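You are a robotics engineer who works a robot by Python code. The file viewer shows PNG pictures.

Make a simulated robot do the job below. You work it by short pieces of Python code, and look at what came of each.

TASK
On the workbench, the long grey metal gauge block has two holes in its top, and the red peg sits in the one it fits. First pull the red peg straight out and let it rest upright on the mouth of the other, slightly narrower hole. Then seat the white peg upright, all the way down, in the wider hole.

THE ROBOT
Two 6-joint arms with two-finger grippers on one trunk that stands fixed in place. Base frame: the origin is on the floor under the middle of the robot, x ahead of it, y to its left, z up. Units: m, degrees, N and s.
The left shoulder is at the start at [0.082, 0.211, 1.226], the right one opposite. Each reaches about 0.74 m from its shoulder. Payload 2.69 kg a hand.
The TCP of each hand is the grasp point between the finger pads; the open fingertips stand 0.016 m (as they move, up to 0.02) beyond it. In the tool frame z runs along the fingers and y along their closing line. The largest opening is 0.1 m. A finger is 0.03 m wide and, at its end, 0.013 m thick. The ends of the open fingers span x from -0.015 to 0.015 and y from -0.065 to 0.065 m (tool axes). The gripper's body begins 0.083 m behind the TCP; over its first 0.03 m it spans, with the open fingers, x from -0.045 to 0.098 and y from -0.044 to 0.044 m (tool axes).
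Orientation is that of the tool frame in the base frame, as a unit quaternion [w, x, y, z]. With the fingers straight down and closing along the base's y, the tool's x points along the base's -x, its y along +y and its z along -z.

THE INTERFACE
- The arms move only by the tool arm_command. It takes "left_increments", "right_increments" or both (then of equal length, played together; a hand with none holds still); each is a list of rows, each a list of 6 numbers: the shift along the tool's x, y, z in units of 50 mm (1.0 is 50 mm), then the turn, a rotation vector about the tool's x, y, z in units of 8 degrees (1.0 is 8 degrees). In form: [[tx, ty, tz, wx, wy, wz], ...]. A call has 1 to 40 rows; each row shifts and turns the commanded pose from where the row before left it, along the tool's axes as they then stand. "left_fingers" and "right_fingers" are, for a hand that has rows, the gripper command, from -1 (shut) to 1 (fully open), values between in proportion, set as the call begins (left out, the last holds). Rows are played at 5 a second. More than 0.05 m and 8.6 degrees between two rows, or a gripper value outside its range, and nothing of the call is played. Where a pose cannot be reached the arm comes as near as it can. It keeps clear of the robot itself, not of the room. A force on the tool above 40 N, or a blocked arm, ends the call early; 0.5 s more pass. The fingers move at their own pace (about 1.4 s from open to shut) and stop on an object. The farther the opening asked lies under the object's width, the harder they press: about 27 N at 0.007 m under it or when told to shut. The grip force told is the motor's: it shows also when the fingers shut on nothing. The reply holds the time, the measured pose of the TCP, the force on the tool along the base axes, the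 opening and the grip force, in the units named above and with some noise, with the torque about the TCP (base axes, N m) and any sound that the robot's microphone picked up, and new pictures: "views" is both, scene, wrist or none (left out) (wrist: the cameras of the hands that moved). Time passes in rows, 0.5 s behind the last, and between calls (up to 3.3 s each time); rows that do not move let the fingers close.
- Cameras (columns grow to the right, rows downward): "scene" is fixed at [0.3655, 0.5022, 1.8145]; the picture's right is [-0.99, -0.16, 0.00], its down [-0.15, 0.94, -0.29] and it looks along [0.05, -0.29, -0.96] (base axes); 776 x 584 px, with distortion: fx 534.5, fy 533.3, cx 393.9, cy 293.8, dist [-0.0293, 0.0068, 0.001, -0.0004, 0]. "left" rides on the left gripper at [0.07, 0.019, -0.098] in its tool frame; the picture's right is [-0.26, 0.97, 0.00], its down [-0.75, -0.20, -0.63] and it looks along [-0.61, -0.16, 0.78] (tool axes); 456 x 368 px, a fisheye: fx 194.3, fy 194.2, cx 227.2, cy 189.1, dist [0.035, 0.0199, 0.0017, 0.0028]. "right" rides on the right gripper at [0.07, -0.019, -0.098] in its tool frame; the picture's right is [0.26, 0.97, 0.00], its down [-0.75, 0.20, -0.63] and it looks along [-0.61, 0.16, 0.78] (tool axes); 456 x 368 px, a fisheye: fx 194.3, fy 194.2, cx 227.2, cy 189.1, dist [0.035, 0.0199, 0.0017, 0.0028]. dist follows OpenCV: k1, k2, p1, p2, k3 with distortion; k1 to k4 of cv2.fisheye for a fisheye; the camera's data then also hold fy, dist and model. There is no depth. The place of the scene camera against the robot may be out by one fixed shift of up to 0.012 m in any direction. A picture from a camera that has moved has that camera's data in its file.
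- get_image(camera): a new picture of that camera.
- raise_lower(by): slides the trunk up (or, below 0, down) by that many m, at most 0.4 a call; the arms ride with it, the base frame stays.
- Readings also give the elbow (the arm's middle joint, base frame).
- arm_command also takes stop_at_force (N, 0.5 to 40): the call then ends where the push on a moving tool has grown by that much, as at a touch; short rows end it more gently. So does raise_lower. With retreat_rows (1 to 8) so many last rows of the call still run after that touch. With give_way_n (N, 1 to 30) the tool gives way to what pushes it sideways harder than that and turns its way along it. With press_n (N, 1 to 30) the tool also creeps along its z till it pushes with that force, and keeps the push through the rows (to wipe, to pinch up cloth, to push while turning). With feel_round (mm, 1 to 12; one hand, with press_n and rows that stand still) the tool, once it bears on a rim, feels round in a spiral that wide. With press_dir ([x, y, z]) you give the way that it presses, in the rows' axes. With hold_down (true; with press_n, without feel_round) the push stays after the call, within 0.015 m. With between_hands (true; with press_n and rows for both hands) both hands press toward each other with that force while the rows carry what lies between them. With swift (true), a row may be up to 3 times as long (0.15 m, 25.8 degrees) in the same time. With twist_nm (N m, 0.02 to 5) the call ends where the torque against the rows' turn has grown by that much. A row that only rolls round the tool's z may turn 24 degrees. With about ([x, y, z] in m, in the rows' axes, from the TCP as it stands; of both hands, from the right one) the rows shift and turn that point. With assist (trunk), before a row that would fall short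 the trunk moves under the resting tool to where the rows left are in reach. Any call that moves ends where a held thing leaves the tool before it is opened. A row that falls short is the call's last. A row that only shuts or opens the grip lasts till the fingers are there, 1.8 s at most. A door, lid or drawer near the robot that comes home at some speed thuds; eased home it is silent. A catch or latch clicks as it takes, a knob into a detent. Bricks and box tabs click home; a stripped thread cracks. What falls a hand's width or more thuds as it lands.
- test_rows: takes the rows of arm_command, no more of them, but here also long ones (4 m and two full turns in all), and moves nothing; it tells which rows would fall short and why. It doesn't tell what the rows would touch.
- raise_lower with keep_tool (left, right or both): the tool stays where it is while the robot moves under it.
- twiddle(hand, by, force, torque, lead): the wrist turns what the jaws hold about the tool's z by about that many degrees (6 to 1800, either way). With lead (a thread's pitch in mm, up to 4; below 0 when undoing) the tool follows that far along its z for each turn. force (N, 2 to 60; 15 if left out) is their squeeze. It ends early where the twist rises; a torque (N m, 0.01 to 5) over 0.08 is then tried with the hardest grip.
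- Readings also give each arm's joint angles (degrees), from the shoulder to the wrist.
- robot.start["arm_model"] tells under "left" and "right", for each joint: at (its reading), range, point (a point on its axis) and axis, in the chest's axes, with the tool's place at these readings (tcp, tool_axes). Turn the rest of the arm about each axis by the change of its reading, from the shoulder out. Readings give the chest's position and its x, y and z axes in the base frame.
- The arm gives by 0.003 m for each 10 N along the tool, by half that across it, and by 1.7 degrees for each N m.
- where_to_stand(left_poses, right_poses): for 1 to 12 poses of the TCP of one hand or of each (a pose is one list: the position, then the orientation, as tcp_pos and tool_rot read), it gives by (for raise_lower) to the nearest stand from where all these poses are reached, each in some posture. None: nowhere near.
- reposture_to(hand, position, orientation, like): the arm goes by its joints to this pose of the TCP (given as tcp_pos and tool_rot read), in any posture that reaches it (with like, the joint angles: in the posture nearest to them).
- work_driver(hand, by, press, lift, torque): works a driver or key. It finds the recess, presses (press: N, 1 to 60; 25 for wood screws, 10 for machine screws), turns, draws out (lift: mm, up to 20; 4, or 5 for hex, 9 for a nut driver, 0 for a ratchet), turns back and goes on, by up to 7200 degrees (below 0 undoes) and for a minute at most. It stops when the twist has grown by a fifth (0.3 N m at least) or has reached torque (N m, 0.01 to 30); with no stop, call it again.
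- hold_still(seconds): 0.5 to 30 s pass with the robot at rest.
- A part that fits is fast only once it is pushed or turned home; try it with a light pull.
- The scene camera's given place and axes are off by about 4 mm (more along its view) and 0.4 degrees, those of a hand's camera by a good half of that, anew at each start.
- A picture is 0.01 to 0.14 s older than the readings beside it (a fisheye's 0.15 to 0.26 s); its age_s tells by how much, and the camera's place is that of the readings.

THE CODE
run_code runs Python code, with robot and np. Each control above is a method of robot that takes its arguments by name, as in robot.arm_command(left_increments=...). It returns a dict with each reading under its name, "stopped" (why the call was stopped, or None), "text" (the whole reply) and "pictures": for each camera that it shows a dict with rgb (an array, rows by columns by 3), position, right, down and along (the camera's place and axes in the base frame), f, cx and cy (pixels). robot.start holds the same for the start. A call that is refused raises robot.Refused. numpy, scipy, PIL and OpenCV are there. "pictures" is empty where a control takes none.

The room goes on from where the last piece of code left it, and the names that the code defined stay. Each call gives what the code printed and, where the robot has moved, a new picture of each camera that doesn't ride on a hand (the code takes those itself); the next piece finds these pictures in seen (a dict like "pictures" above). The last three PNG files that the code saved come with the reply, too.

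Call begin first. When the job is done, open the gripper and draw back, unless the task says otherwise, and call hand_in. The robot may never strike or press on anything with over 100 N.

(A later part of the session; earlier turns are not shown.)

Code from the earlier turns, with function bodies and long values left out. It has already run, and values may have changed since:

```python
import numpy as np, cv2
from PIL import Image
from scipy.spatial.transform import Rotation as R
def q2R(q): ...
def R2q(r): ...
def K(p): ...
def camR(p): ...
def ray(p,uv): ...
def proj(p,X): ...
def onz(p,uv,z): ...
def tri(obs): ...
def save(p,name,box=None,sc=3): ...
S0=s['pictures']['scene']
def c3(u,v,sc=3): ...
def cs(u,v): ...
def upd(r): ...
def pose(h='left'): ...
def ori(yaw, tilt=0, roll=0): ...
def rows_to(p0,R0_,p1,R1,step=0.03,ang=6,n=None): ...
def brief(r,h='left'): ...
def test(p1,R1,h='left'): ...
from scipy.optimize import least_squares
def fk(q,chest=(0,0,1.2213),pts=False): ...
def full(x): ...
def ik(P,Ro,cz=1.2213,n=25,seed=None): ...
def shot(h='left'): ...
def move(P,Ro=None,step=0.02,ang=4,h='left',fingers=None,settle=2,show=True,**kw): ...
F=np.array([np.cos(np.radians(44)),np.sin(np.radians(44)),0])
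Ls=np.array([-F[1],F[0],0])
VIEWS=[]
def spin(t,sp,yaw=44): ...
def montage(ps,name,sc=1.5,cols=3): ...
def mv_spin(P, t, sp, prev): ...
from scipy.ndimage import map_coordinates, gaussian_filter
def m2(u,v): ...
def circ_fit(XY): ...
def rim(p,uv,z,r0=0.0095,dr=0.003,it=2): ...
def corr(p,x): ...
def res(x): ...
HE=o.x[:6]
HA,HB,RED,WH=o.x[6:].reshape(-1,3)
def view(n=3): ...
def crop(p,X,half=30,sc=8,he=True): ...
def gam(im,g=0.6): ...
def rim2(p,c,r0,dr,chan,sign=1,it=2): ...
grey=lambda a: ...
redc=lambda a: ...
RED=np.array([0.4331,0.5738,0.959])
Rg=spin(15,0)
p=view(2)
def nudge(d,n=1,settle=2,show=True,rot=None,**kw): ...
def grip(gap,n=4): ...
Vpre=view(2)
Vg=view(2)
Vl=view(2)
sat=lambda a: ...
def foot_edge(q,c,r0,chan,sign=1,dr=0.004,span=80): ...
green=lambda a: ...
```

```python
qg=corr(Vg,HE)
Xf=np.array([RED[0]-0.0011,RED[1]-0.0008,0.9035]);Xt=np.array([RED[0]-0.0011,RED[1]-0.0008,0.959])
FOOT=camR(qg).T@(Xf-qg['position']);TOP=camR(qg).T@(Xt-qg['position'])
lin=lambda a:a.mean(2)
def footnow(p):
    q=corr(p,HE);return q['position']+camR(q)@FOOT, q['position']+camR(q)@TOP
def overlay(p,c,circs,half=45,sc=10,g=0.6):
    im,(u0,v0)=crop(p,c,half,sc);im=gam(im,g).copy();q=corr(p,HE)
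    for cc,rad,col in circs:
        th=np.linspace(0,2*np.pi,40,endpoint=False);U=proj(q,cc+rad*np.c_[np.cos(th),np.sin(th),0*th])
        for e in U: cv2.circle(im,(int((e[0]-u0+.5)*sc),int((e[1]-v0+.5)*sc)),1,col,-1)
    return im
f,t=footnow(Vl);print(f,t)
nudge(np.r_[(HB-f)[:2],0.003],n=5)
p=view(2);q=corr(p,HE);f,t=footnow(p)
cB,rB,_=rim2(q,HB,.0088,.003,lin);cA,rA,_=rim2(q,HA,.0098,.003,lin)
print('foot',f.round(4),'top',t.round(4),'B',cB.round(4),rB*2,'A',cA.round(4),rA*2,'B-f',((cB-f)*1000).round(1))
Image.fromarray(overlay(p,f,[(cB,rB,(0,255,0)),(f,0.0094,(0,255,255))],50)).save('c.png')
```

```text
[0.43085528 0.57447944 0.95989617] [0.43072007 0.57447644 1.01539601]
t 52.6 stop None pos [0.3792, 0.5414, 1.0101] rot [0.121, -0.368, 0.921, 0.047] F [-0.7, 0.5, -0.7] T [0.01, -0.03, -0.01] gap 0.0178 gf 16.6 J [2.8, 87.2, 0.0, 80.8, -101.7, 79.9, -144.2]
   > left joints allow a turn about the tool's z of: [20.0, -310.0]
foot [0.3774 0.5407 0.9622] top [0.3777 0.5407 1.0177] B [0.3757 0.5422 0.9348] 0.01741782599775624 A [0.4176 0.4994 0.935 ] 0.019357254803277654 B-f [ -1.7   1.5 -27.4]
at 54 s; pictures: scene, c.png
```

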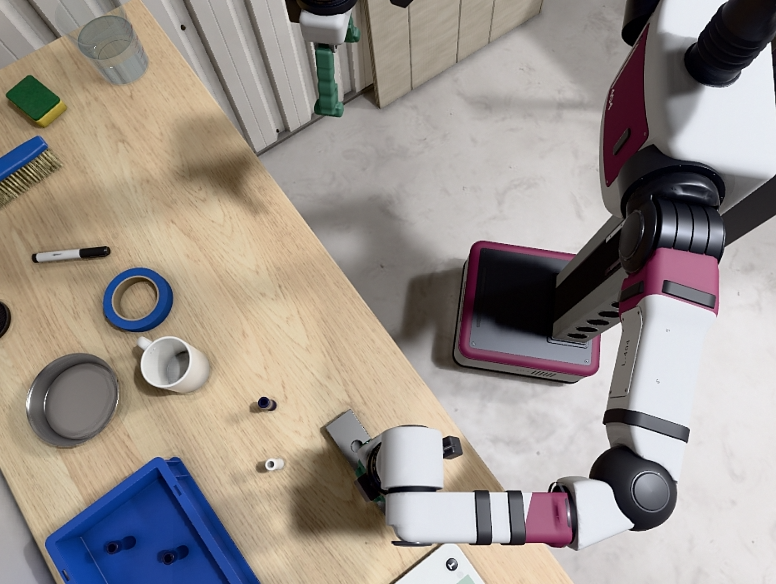

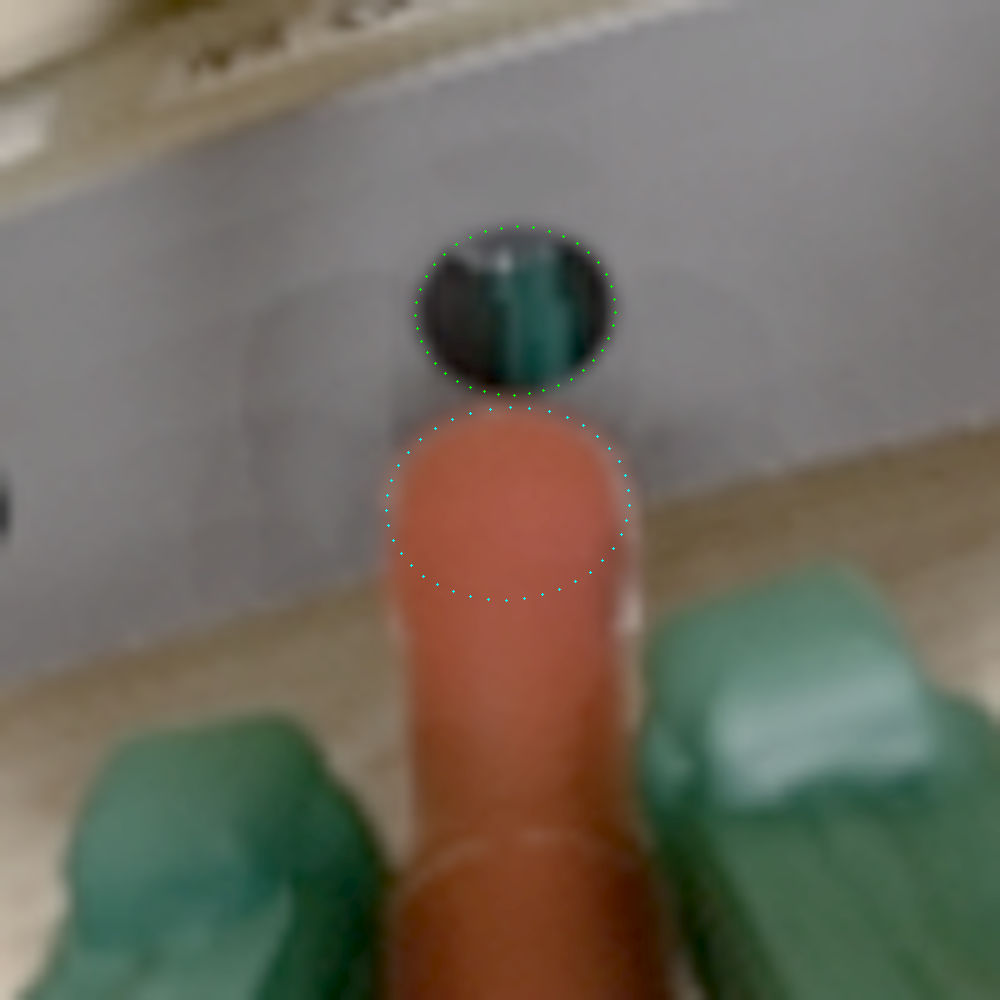

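```python
dAB=cB-cA
nudge([-0.0017,0.0015,-0.018],n=5)
def measB(show=True):
    p=view(2);q=corr(p,HE);f,t=footnow(p)
    cA,rA,_=rim2(q,HA,.0098,.003,lin);b=cA+dAB
    E=foot_edge(q,b,0.0087,lin,dr=0.003,span=65);fb=circ_fit(E[:,:2])
    o=least_squares(lambda x:np.linalg.norm(E[:,:2]-x,axis=1)-0.0087,b[:2],loss='cauchy',f_scale=3e-4)
    print('foot',f.round(4),'lean',((t-f)*1000).round(1),'A',cA.round(4),'B(viaA)-f',((b-f)*1000).round(1),'B(rim)-f',((o.x-f[:2])*1000).round(1))
    Image.fromarray(overlay(p,f,[(b,0.0087,(0,255,0)),(f,0.0094,(0,255,255))],40,12)).save('c.png')
    return p,b,f
p,b,f=measB()
```

```text
t 55.5 stop None pos [0.377, 0.5422, 0.9919] rot [0.122, -0.368, 0.921, 0.047] F [-0.5, 0.2, -0.3] T [0.03, -0.01, -0.03] gap 0.0178 gf 16.4 J [2.0, 84.9, 0.0, 80.4, -103.8, 78.6, -144.6]
   > left joints allow a turn about the tool's z of: [20.0, -310.0]
foot [0.377  0.545  0.9448] lean [ 0.4 -0.1 55.5] A [0.4184 0.5019 0.935 ] B(viaA)-f [-0.5 -0.3 -9.9] B(rim)-f [-0.5 -0.4]
at 57 s; pictures: scene, c.png
```

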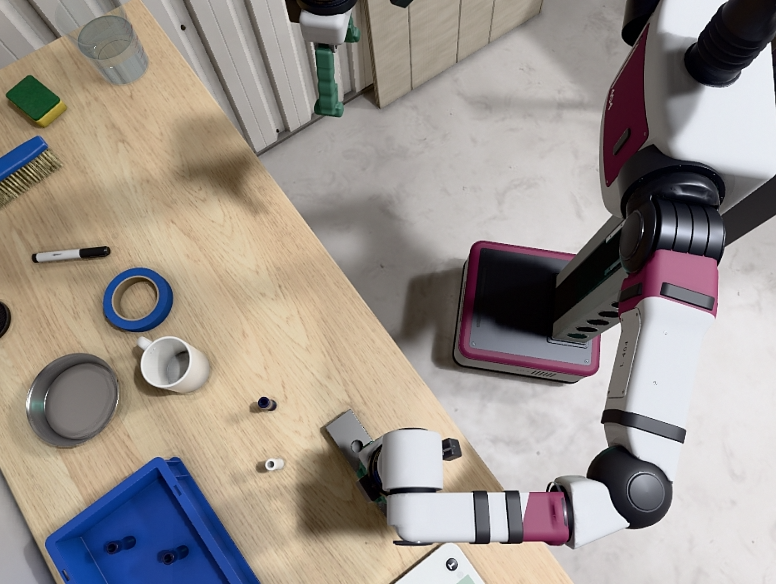

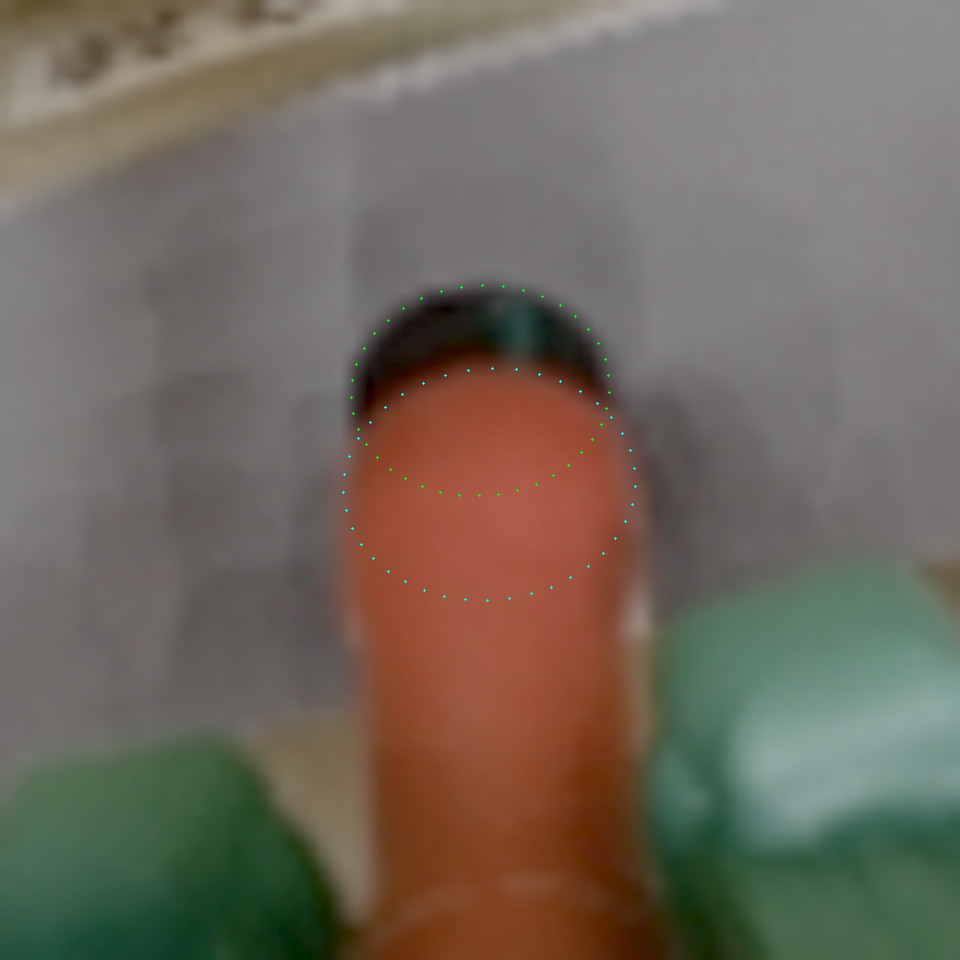

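```python
nudge([-0.0004,-0.0003,-0.003],n=3)
r=nudge([0,0,-0.012],n=24,settle=0,stop_at_force=2.5)
r=upd(robot.hold_still(seconds=1));brief(r)
p,b,f=measB()
```

```text
t 58.1 stop None pos [0.3776, 0.5429, 0.9896] rot [0.121, -0.368, 0.921, 0.047] F [-0.1, 0.3, -0.7] T [-0.02, 0.02, 0.02] gap 0.0178 gf 16.3 J [1.7, 84.5, 0.0, 80.4, -104.1, 78.3, -144.6]
   > left joints allow a turn about the tool's z of: [20.0, -310.0]
t 60.9 stop stopped in row 11 (left hand): the force on the tool changed by as much as was asked; the commanded pose now lies on the row's line, as far along as the tool got pos [0.3767, 0.5423, 0.9842] rot [0.121, -0.368, 0.921, 0.047] F [-0.7, 0.3, -0.1] T [-0.03, 0.07, 0.0] gap 0.0178 gf 16.8 J [1.8, 83.7, 0.0, 80.3, -104.9, 78.3, -144.6]
   > left joints allow a turn about the tool's z of: [20.0, -310.0]
   > stopped in row 11 (left hand): the force on the tool changed by as much as was asked; the commanded pose now lies on the row's line, as far along as the tool got
t 61.9 stop None pos [0.3767, 0.5423, 0.9843] rot [0.121, -0.368, 0.921, 0.047] F [-0.1, 0.0, 0.3] T [0.02, 0.03, 0.01] gap 0.0178 gf 16.4 J [1.8, 83.7, 0.0, 80.3, -104.9, 78.3, -144.6]
foot [0.3754 0.5428 0.9365] lean [ 0.3 -0.  55.5] A [0.4173 0.5    0.935 ] B(viaA)-f [-0.   0.  -1.7] B(rim)-f [-0.3 -0.3]
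at 63 s; pictures: scene, c.png
```

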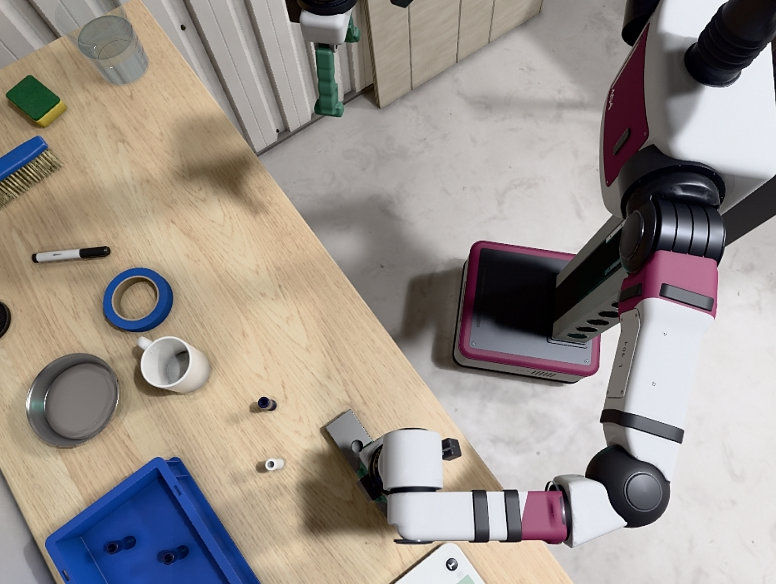

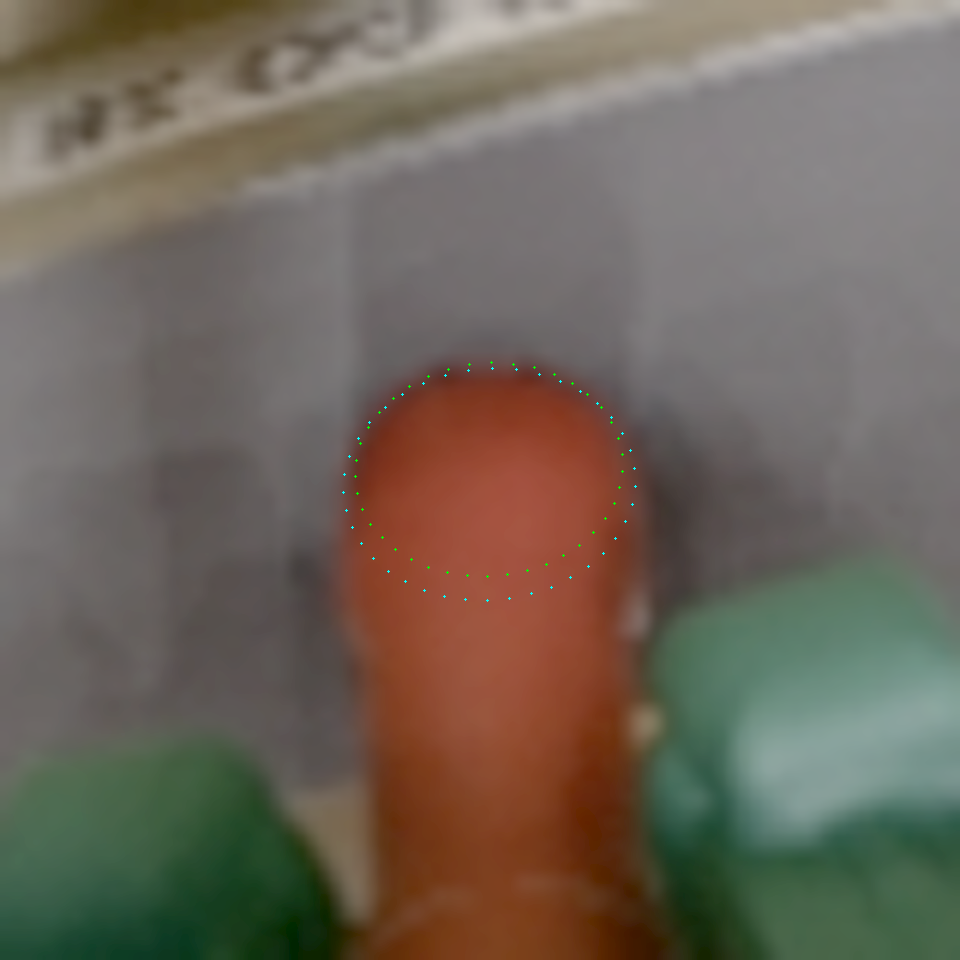

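```python
r=nudge([0,0,-0.0004],n=2,settle=4)
r=upd(robot.hold_still(seconds=1));brief(r)
if r['left_wrist_force'][2]<1.2:
    r=nudge([0,0,-0.0004],n=2,settle=4)
    r=upd(robot.hold_still(seconds=1));brief(r)
p,b,f=measB()
```

```text
t 64.7 stop None pos [0.3768, 0.5424, 0.9843] rot [0.121, -0.368, 0.921, 0.047] F [-0.8, -0.7, 0.0] T [0.03, 0.02, -0.01] gap 0.0178 gf 16.3 J [1.8, 83.7, 0.0, 80.3, -104.9, 78.3, -144.6]
   > left joints allow a turn about the tool's z of: [20.0, -310.0]
t 65.7 stop None pos [0.3768, 0.5424, 0.9843] rot [0.121, -0.368, 0.921, 0.047] F [-0.3, 0.2, 0.5] T [0.02, 0.0, 0.01] gap 0.0178 gf 16.5 J [1.8, 83.7, 0.0, 80.3, -104.9, 78.3, -144.6]
t 67.0 stop None pos [0.3768, 0.5424, 0.9843] rot [0.121, -0.368, 0.921, 0.047] F [-1.2, 0.3, 0.1] T [-0.02, -0.02, -0.01] gap 0.0178 gf 16.2 J [1.8, 83.7, 0.0, 80.3, -104.9, 78.3, -144.6]
   > left joints allow a turn about the tool's z of: [20.0, -310.0]
t 68.0 stop None pos [0.3768, 0.5424, 0.9843] rot [0.121, -0.368, 0.921, 0.047] F [-0.3, 0.5, 0.6] T [0.01, 0.03, 0.01] gap 0.0178 gf 16.4 J [1.8, 83.7, 0.0, 80.3, -104.9, 78.3, -144.6]
foot [0.3755 0.5429 0.9365] lean [ 0.3 -0.  55.5] A [0.4173 0.5001 0.935 ] B(viaA)-f [-0.1 -0.  -1.7] B(rim)-f [-0.5 -0.3]
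at 70 s; pictures: scene, c.png
```

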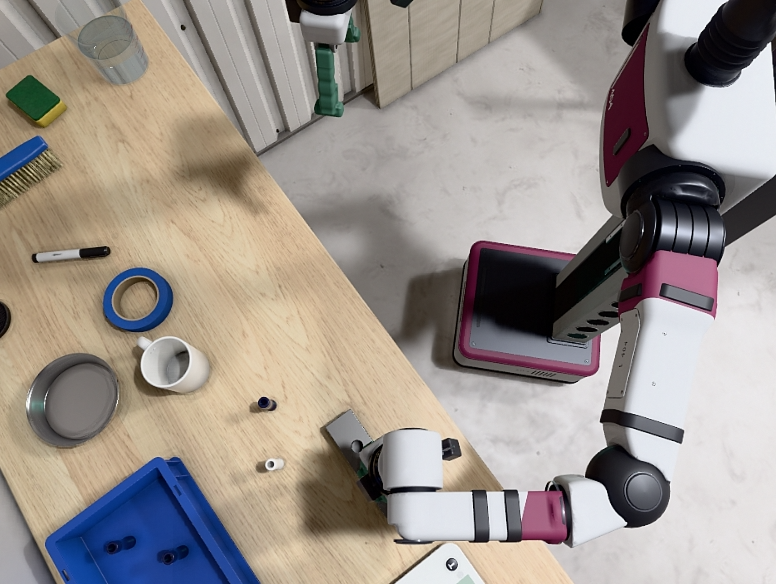

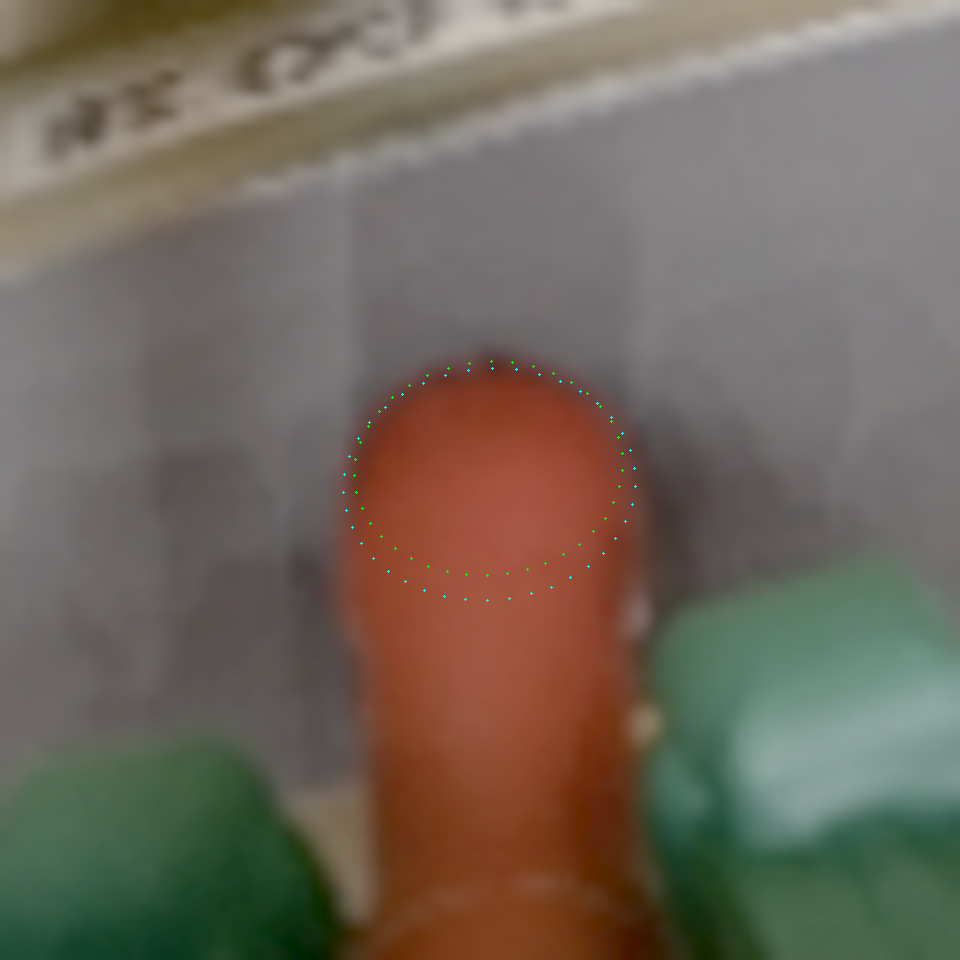

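```python
Vb=p
grip(0.024);grip(0.045)
p=view(2)
Image.fromarray(np.hstack([gam(crop(v,HB+[0,0,.028],55,7)[0]) for v in (Vb,p)])).save('c.png')
```

```text
t 70.7 stop None pos [0.377, 0.5426, 0.984] rot [0.121, -0.368, 0.921, 0.047] F [-0.8, -0.3, -0.1] T [0.02, -0.01, 0.02] gap 0.0246 gf 0.1 J [1.8, 83.7, 0.0, 80.3, -105.0, 78.3, -144.7]
   > left joints allow a turn about the tool's z of: [20.0, -310.0]
t 72.1 stop None pos [0.3771, 0.5428, 0.9837] rot [0.121, -0.368, 0.921, 0.047] F [-0.1, -0.2, -0.3] T [-0.03, 0.0, 0.02] gap 0.0451 gf 0.0 J [1.9, 83.6, 0.0, 80.1, -105.0, 78.3, -144.8]
   > left joints allow a turn about the tool's z of: [20.0, -310.0]
at 74 s; pictures: scene, c.png
```

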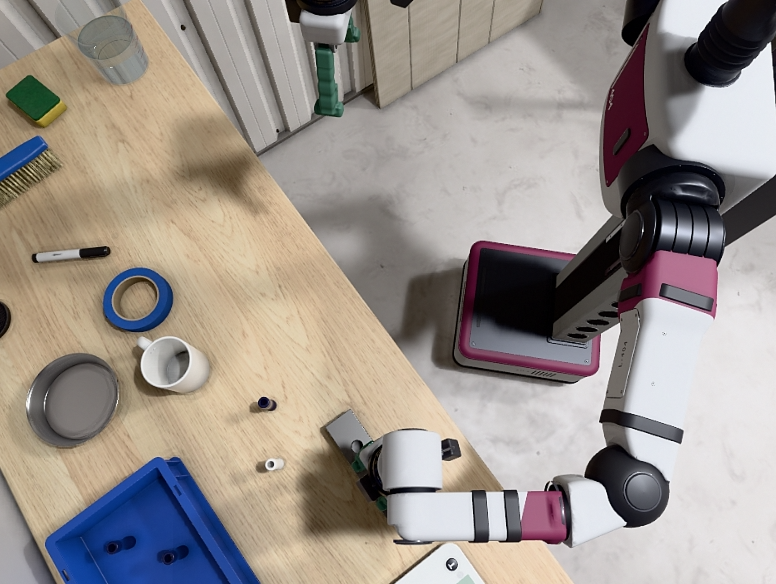

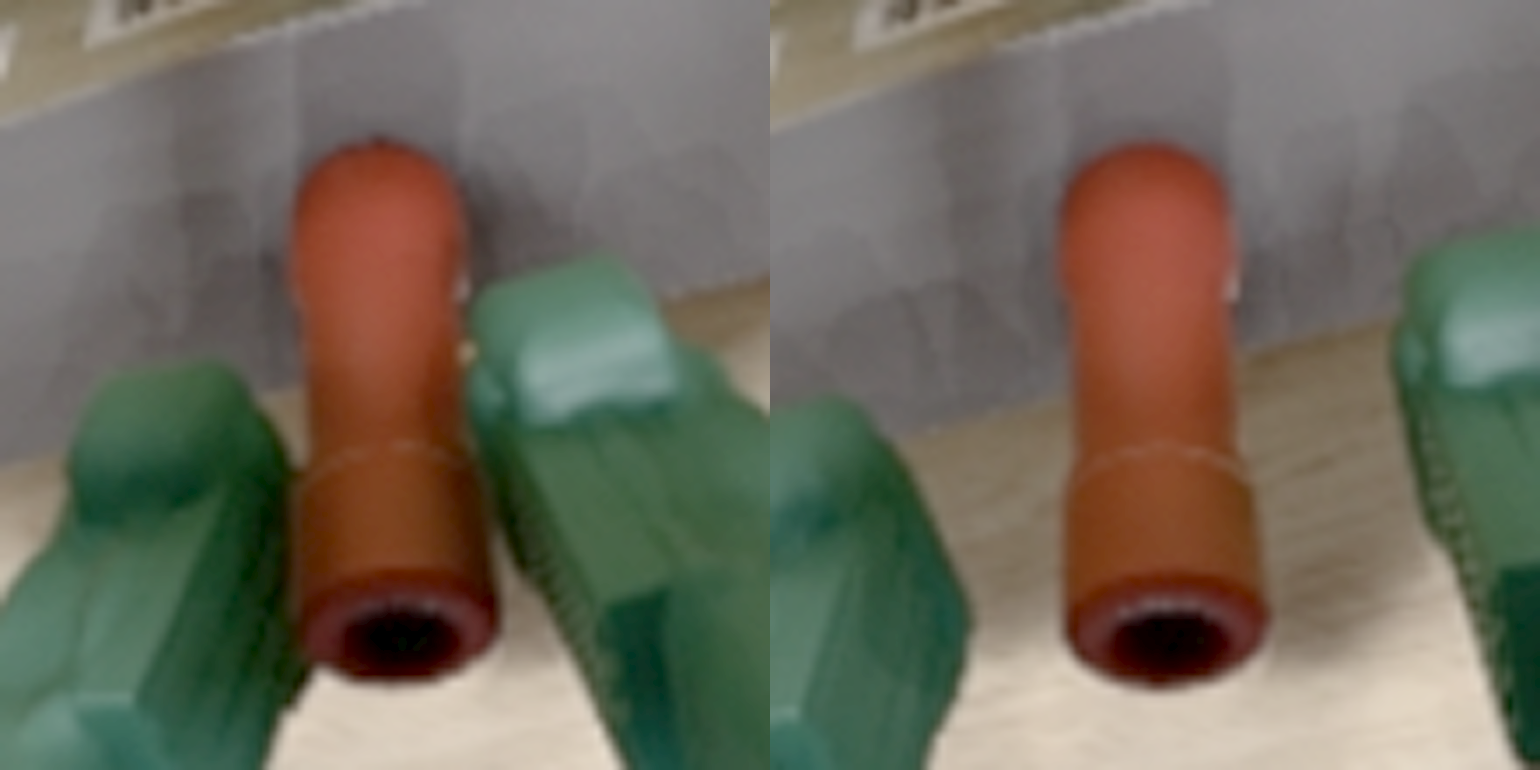

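```python
nudge([0,0,0.03],n=5,settle=0)
nudge([0,0,0.045],n=3)
for yaw in (44,55,65):
  for t in (18,22,26):
    print(yaw,t,[ik(WH+[0,0,dz],ori(yaw,t),seed=[45,54,0,36,-146,77,-150]) for dz in(-0.008,0.05,0.09)], ik(HA+[0,0,.025],ori(yaw+20,t),seed=[11,68,0,87,-126,85,-120]))
```

```text
t 75.0 stop None pos [0.3785, 0.5438, 1.0147] rot [0.121, -0.368, 0.921, 0.047] F [0.1, -0.3, 0.1] T [-0.01, 0.01, -0.02] gap 0.0451 gf 0.0 J [1.9, 88.5, 0.0, 80.7, -100.3, 79.2, -144.5]
   > left joints allow a turn about the tool's z of: [20.0, -310.0]
t 76.1 stop None pos [0.3767, 0.5428, 1.0585] rot [0.122, -0.369, 0.92, 0.048] F [1.4, 1.0, -0.1] T [0.01, -0.02, -0.02] gap 0.0451 gf 0.0 J [2.8, 95.1, 0.0, 80.1, -93.8, 81.2, -145.0]
   > left joints allow a turn about the tool's z of: [20.0, -310.0]
44 18 [[[47, 55, 0, 33, -145, 78, -166]], [[51, 58, 0, 38, -145, 87, -165]], [[55, 60, 0, 39, -146, 92, -165]]] [[17, 67, 0, 84, -130, 95, -119]]
44 22 [[[42, 55, 0, 42, -144, 78, -161]], [[46, 59, 0, 46, -144, 86, -161]], [[50, 61, 0, 47, -144, 91, -161]]] [[16, 67, 0, 88, -133, 95, -116]]
44 26 [[[38, 55, 0, 49, -145, 76, -158]], [[42, 59, 0, 53, -143, 84, -157]], [[46, 62, 0, 54, -143, 89, -158]]] [[14, 66, 0, 92, -137, 95, -114]]
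55 18 [[[49, 53, 0, 32, -150, 80, -154]], [[53, 57, 0, 37, -150, 89, -154]], [[57, 59, 0, 38, -151, 94, -155]]] [[20, 65, 0, 83, -134, 100, -110]]
55 22 [[[44, 54, 0, 41, -150, 80, -150]], [[48, 57, 0, 46, -150, 88, -150]], [[52, 59, 0, 46, -150, 93, -151]]] [[19, 64, 0, 87, -138, 101, -108]]
55 26 [[[41, 54, 0, 48, -151, 79, -146]], [[44, 57, 0, 52, -150, 88, -146]], [[48, 60, 0, 53, -150, 93, -147]]] [[18, 63, 0, 90, -142, 101, -106]]
65 18 [[[52, 52, 0, 29, -155, 80, -145]], [[55, 56, 0, 35, -155, 90, -144]], [[59, 57, 0, 36, -156, 94, -146]]] [[22, 63, 0, 81, -137, 104, -102]]
65 22 [[[47, 52, 0, 38, -156, 82, -140]], [[51, 56, 0, 43, -155, 90, -141]], [[55, 58, 0, 44, -156, 95, -142]]] [[22, 62, 0, 84, -142, 105, -100]]
65 26 [[[44, 52, 0, 46, -158, 82, -137]], [[48, 55, 0, 50, -156, 90, -138]], [[51, 58, 0, 51, -156, 95, -139]]] [[21, 61, 0, 88, -146, 107, -99]]
at 76 s; pictures: scene
```

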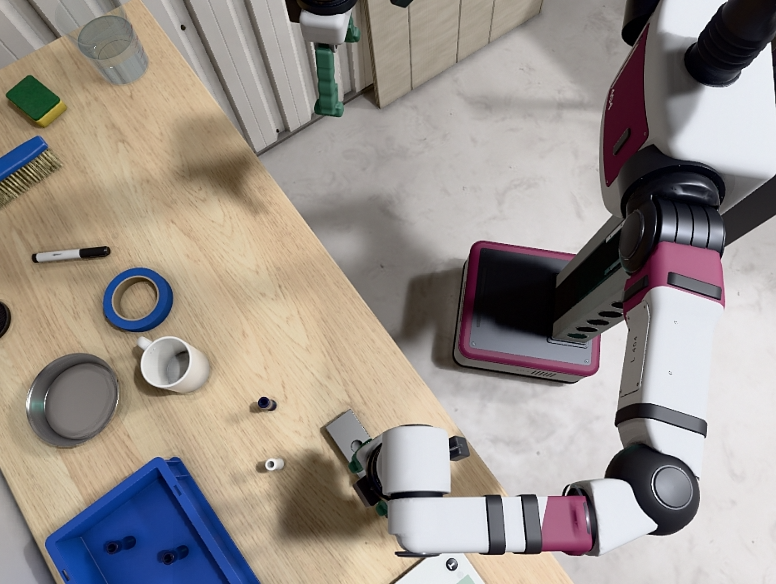

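```python
W=[]
Rw=ori(55,20)
move([0.47,0.51,1.055],Rw);W.append(view(2))
move([0.535,0.54,1.05],Rw);W.append(view(2))
move([0.535,0.54,1.02],spin(20,70,50),ang=7);W.append(view(2))
move([0.535,0.54,1.0],Rw,ang=7);W.append(view(2))
Image.fromarray(np.hstack([crop(p,WH-[0,0,.025],40,5)[0] for p in W])).save('c.png')
print([crop(p,WH-[0,0,.025],40,5)[1] for p in W])
save(W[-1],'l.png',sc=2.5)
```

```text
t 77.8 stop None pos [0.4697, 0.5105, 1.0546] rot [0.155, -0.455, 0.873, 0.079] F [-0.5, 0.3, -0.3] T [0.0, -0.02, -0.03] gap 0.0451 gf 0.1 J [34.7, 68.4, 0.0, 75.1, -132.0, 103.6, -134.9]
   > left joints allow a turn about the tool's z of: [30.0, -300.0]
t 81.0 stop None pos [0.5359, 0.54, 1.0521] rot [0.153, -0.455, 0.874, 0.08] F [0.2, -0.2, 0.1] T [0.02, 0.0, 0.01] gap 0.0451 gf 0.3 J [52.1, 59.4, 0.0, 46.6, -148.7, 95.5, -150.8]
   > left joints allow a turn about the tool's z of: [20.0, -320.0]
t 85.1 stop None pos [0.5374, 0.5416, 1.0183] rot [-0.172, 0.853, -0.493, 0.031] F [0.5, 0.6, -0.5] T [0.0, 0.0, -0.02] gap 0.0451 gf 0.0 J [47.8, 58.5, 0.0, 46.1, -145.8, 90.0, -85.1]
   > left joints allow a turn about the tool's z of: [80.0, -250.0]
t 89.0 stop None pos [0.5342, 0.54, 1.0006] rot [0.156, -0.455, 0.873, 0.08] F [0.8, -0.7, 0.4] T [0.01, 0.01, 0.0] gap 0.0451 gf 0.1 J [46.5, 56.9, 0.0, 46.4, -147.9, 89.2, -149.3]
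   > left joints allow a turn about the tool's z of: [20.0, -320.0]
[(164, 100), (177, 54), (207, 80), (181, 85)]
at 91 s; pictures: scene, c.png, l.png
```

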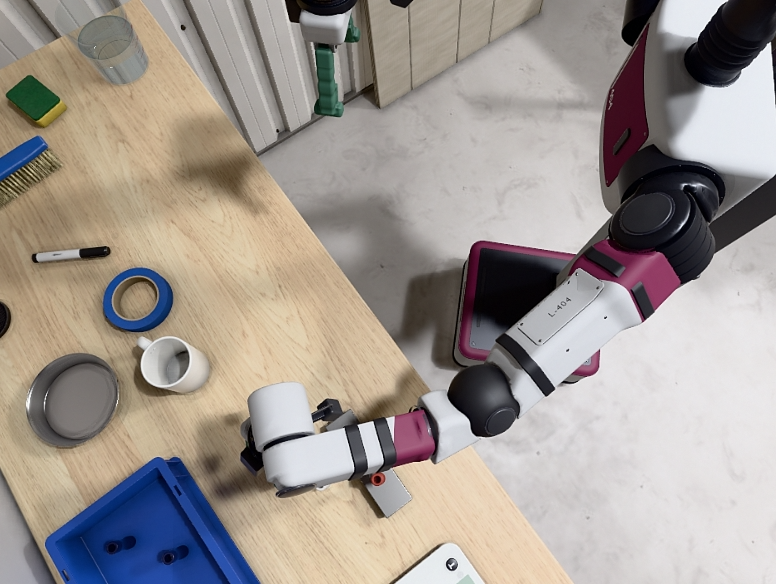

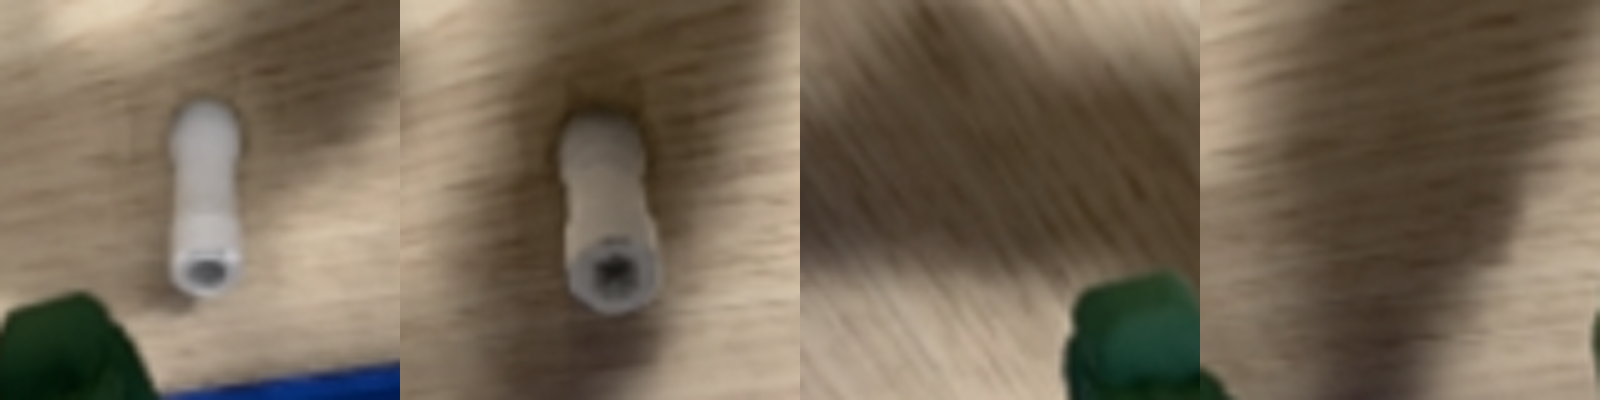

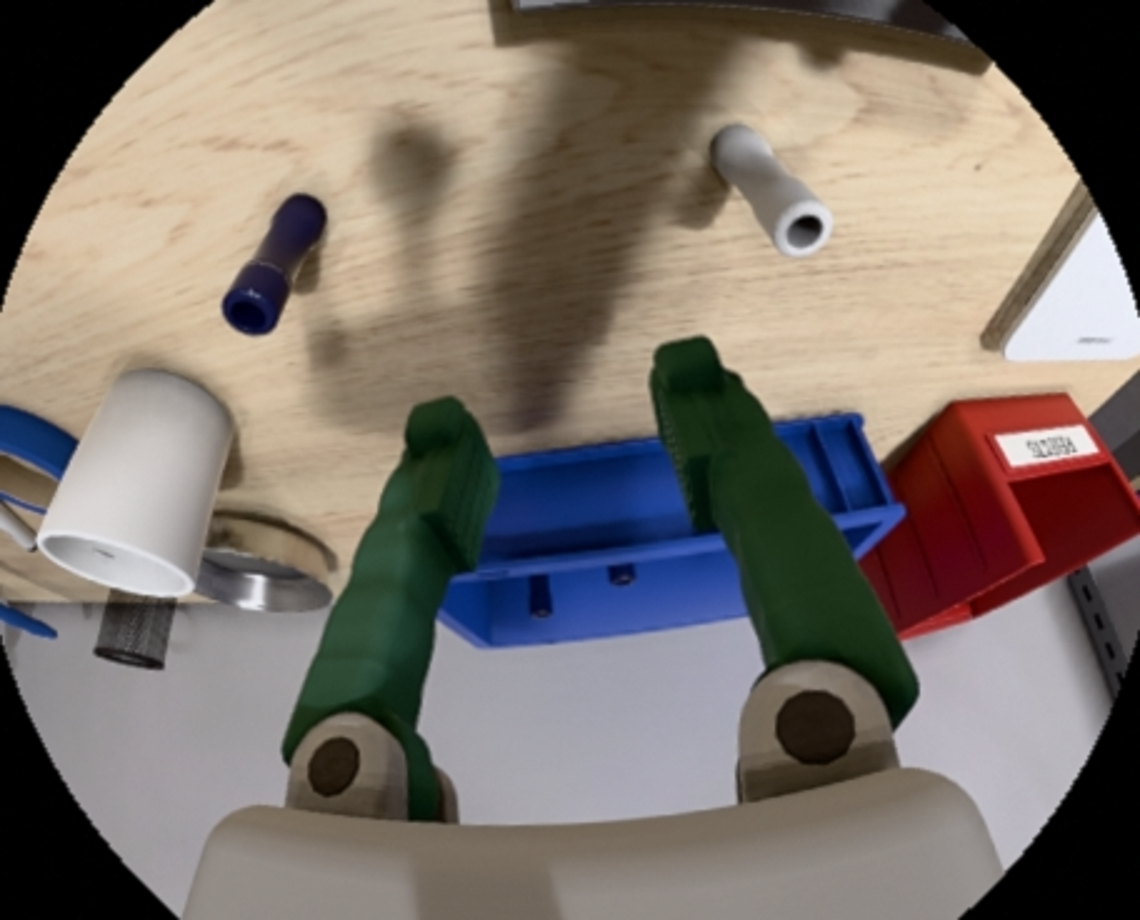

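```python
q=corr(W[3],HE)
print('white now',onz(q,c3(803,230,2.5),0.959).round(4),'blue',onz(q,c3(249,312,2.5),0.959).round(4))
montage(W,'m.png',sc=1.6,cols=2)
a=S0['rgb'][370:560,220:460];b=seen['scene']['rgb'][370:560,220:460]
Image.fromarray(cv2.resize(np.hstack([a,b]),None,fx=3,fy=3,interpolation=cv2.INTER_CUBIC)).save('c.png')
```

```text
white now [0.4619 0.565  0.959 ] blue [0.5721 0.458  0.959 ]
at 91 s; pictures: m.png, c.png
```

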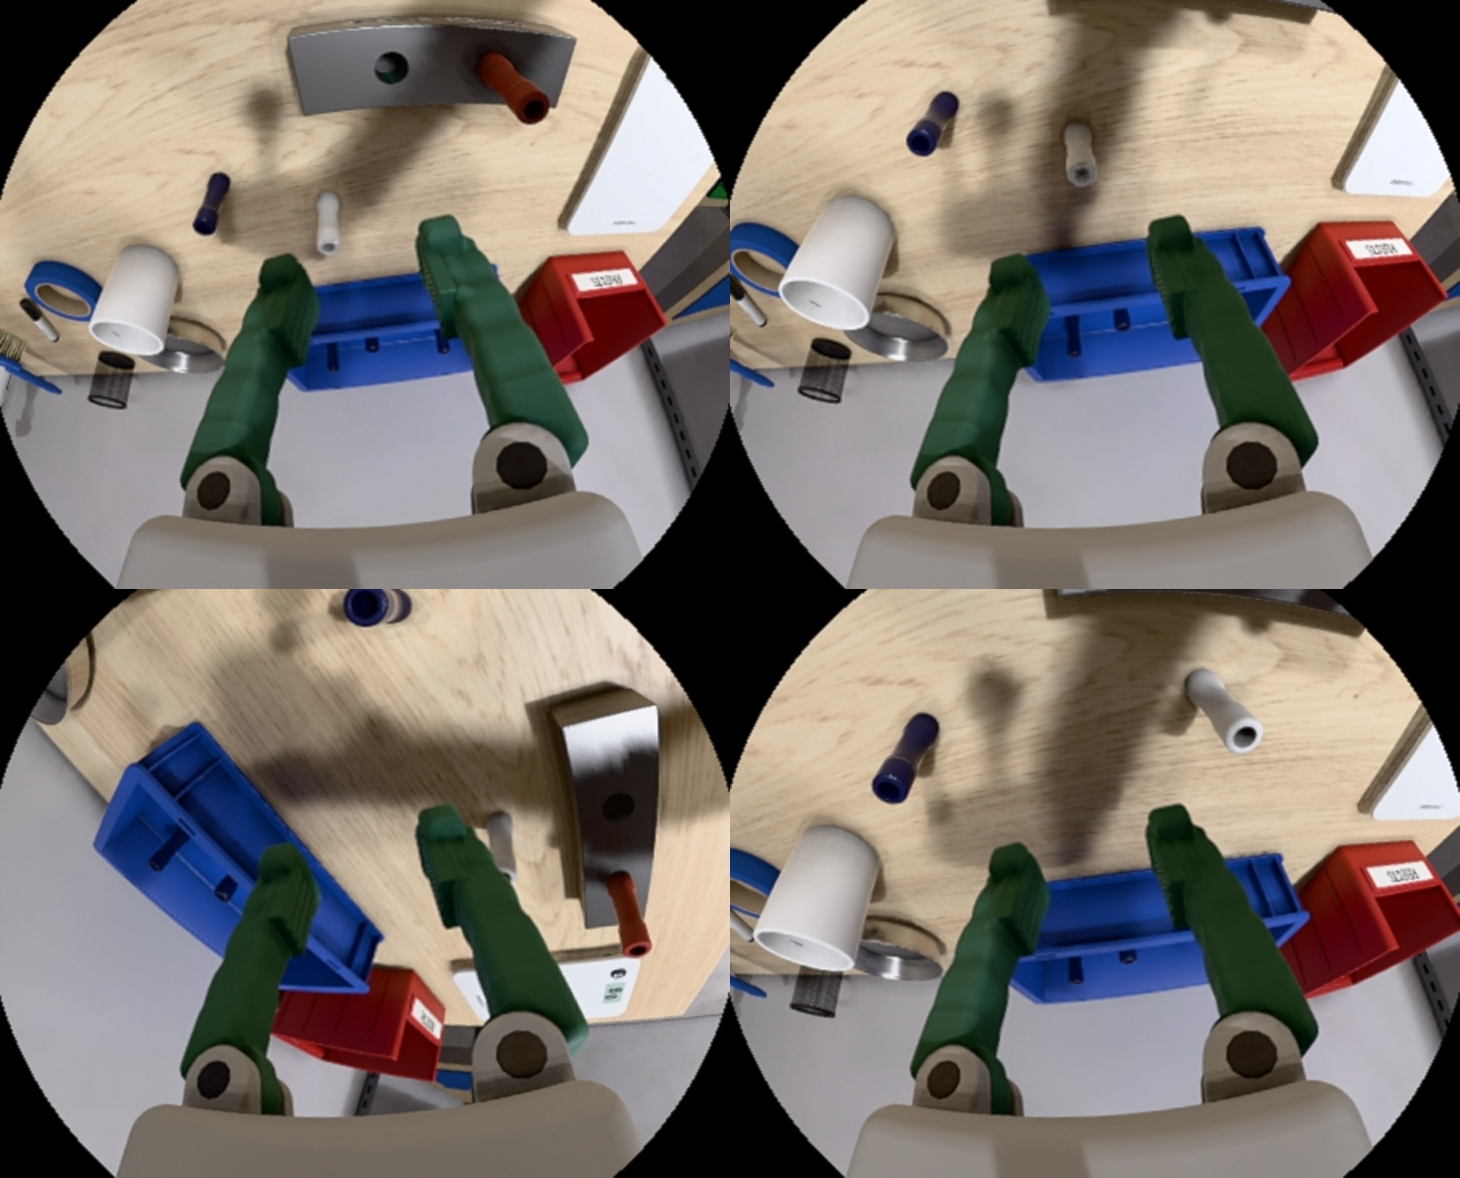

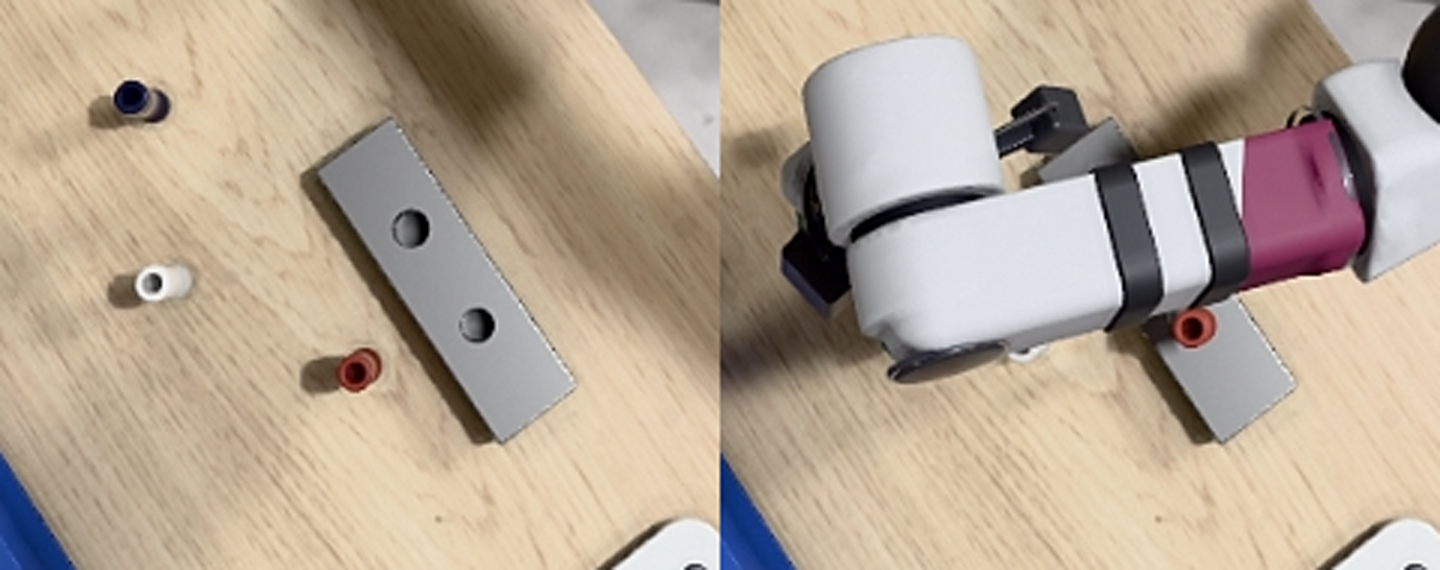

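```python
WH=np.array([0.4619,0.565,0.959])
for t in (8,12):
    print(t,[ik(P,ori(80,t),seed=[30,62,0,60,-135,95,-120]) for P in (WH+[0,0,-.008],WH+[0,0,.06],WH+[0,0,.1],HA+[0,0,.02],HA+[0,0,.09])])
nudge([0,0,0.05],n=3)
W2=[]
Rw=ori(80,10)
move([0.49,0.555,1.05],ori(50,15));W2.append(view(2))
move([0.465,0.56,1.04],Rw);W2.append(view(2))
montage(W2,'m.png',sc=2,cols=2)
```

```text
8 [[[40, 61, 0, 38, -140, 92, -133]], [[45, 65, 0, 42, -139, 101, -132]], [[50, 67, 0, 42, -141, 106, -133]], [[23, 65, 0, 72, -127, 101, -112]], [[29, 70, 0, 73, -122, 109, -111]]]
12 [[[37, 61, 0, 45, -141, 92, -129]], [[42, 66, 0, 49, -140, 101, -129]], [[47, 68, 0, 49, -141, 106, -130]], [[22, 64, 0, 76, -130, 101, -109]], [[28, 70, 0, 78, -125, 109, -108]]]
t 91.6 stop None pos [0.5345, 0.539, 1.0502] rot [0.155, -0.457, 0.872, 0.08] F [0.3, 0.4, 0.5] T [0.0, 0.01, 0.02] gap 0.0451 gf 0.0 J [51.3, 59.6, 0.0, 47.8, -148.2, 95.7, -150.0]
   > left joints allow a turn about the tool's z of: [20.0, -320.0]
t 92.9 stop None pos [0.4902, 0.5561, 1.0505] rot [0.117, -0.417, 0.9, 0.055] F [0.2, -0.2, -0.4] T [-0.04, 0.03, -0.04] gap 0.0451 gf 0.1 J [44.6, 66.4, 0.0, 50.4, -136.5, 98.5, -156.8]
   > left joints allow a turn about the tool's z of: [10.0, -320.0]
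t 96.7 stop None pos [0.4636, 0.5595, 1.04] rot [0.069, -0.639, 0.764, 0.054] F [-0.1, -0.1, -0.1] T [-0.02, -0.04, 0.0] gap 0.0451 gf 0.0 J [45.2, 66.3, 0.0, 47.7, -139.5, 104.2, -129.5]
   > left joints allow a turn about the tool's z of: [40.0, -300.0]
at 98 s; pictures: scene, m.png
```

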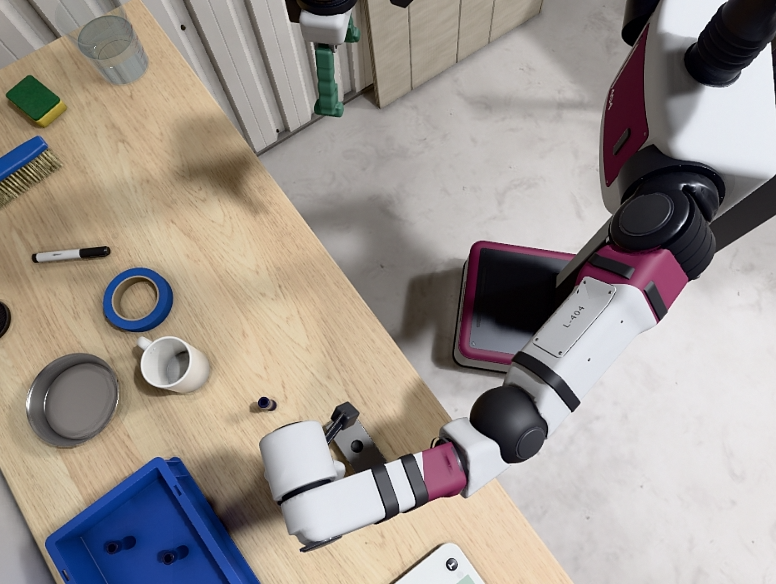

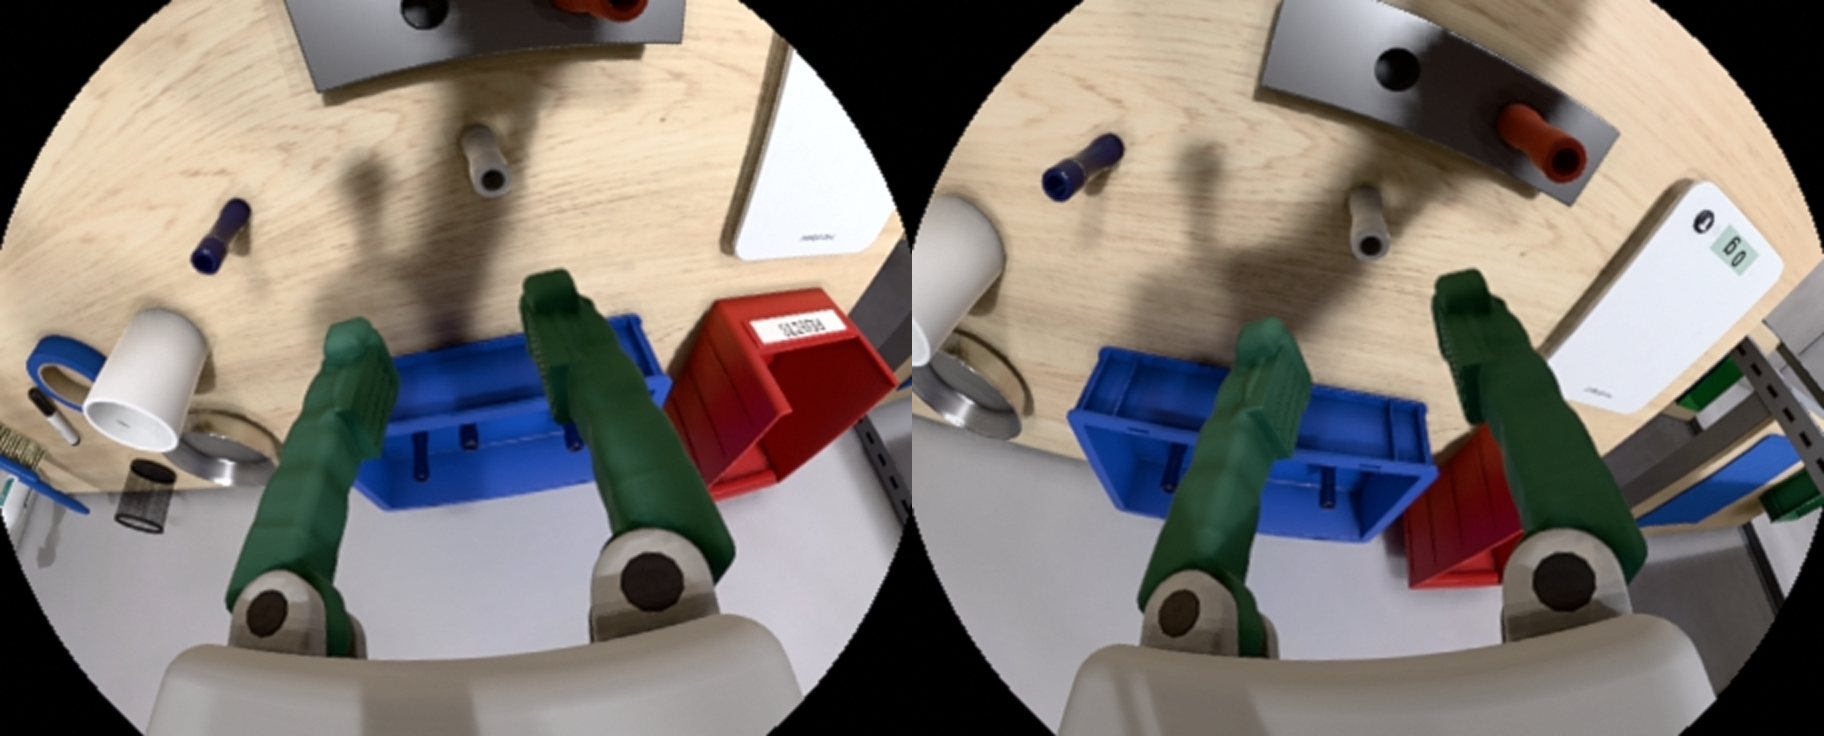

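```python
def wtop(p,c0=None):
    q=corr(p,HE);c,rad,E=rim2(q,WH if c0 is None else c0,.0055,.003,lin,it=3);return c,rad,proj(q,c)
ob=[]
for p in [W[3]]+W2:
    c,rad,uv=wtop(p);print(c.round(4),round(rad*2,4));ob.append((corr(p,HE),uv))
move(WH+[0,0,0.035],Rw,step=0.012)
p=view(2);c,rad,uv=wtop(p);print(c.round(4),round(rad*2,4),'tcp',p['tcp']);ob.append((corr(p,HE),uv))
print(tri(ob))
save(p,'l.png',sc=2.5)
```

```text
[0.4619 0.5657 0.959 ] 0.0104
[0.4615 0.5657 0.959 ] 0.0104
[0.4617 0.5646 0.959 ] 0.0104
t 99.6 stop None pos [0.4612, 0.5642, 0.9941] rot [0.065, -0.642, 0.762, 0.059] F [-1.3, 0.2, -0.1] T [-0.03, 0.02, 0.0] gap 0.0451 gf 0.0 J [41.3, 63.7, 0.0, 44.7, -139.7, 98.2, -129.9]
   > left joints allow a turn about the tool's z of: [40.0, -300.0]
[0.4616 0.5647 0.959 ] 0.0104 tcp [0.4612  0.56445 0.99425]
(array([0.46177156, 0.56546685, 0.95853025]), [array([-0.4, -0.7]), array([-0.5, -0.2]), array([0.3, 0.5]), array([0.2, 0.5])])
at 101 s; pictures: scene, l.png
```

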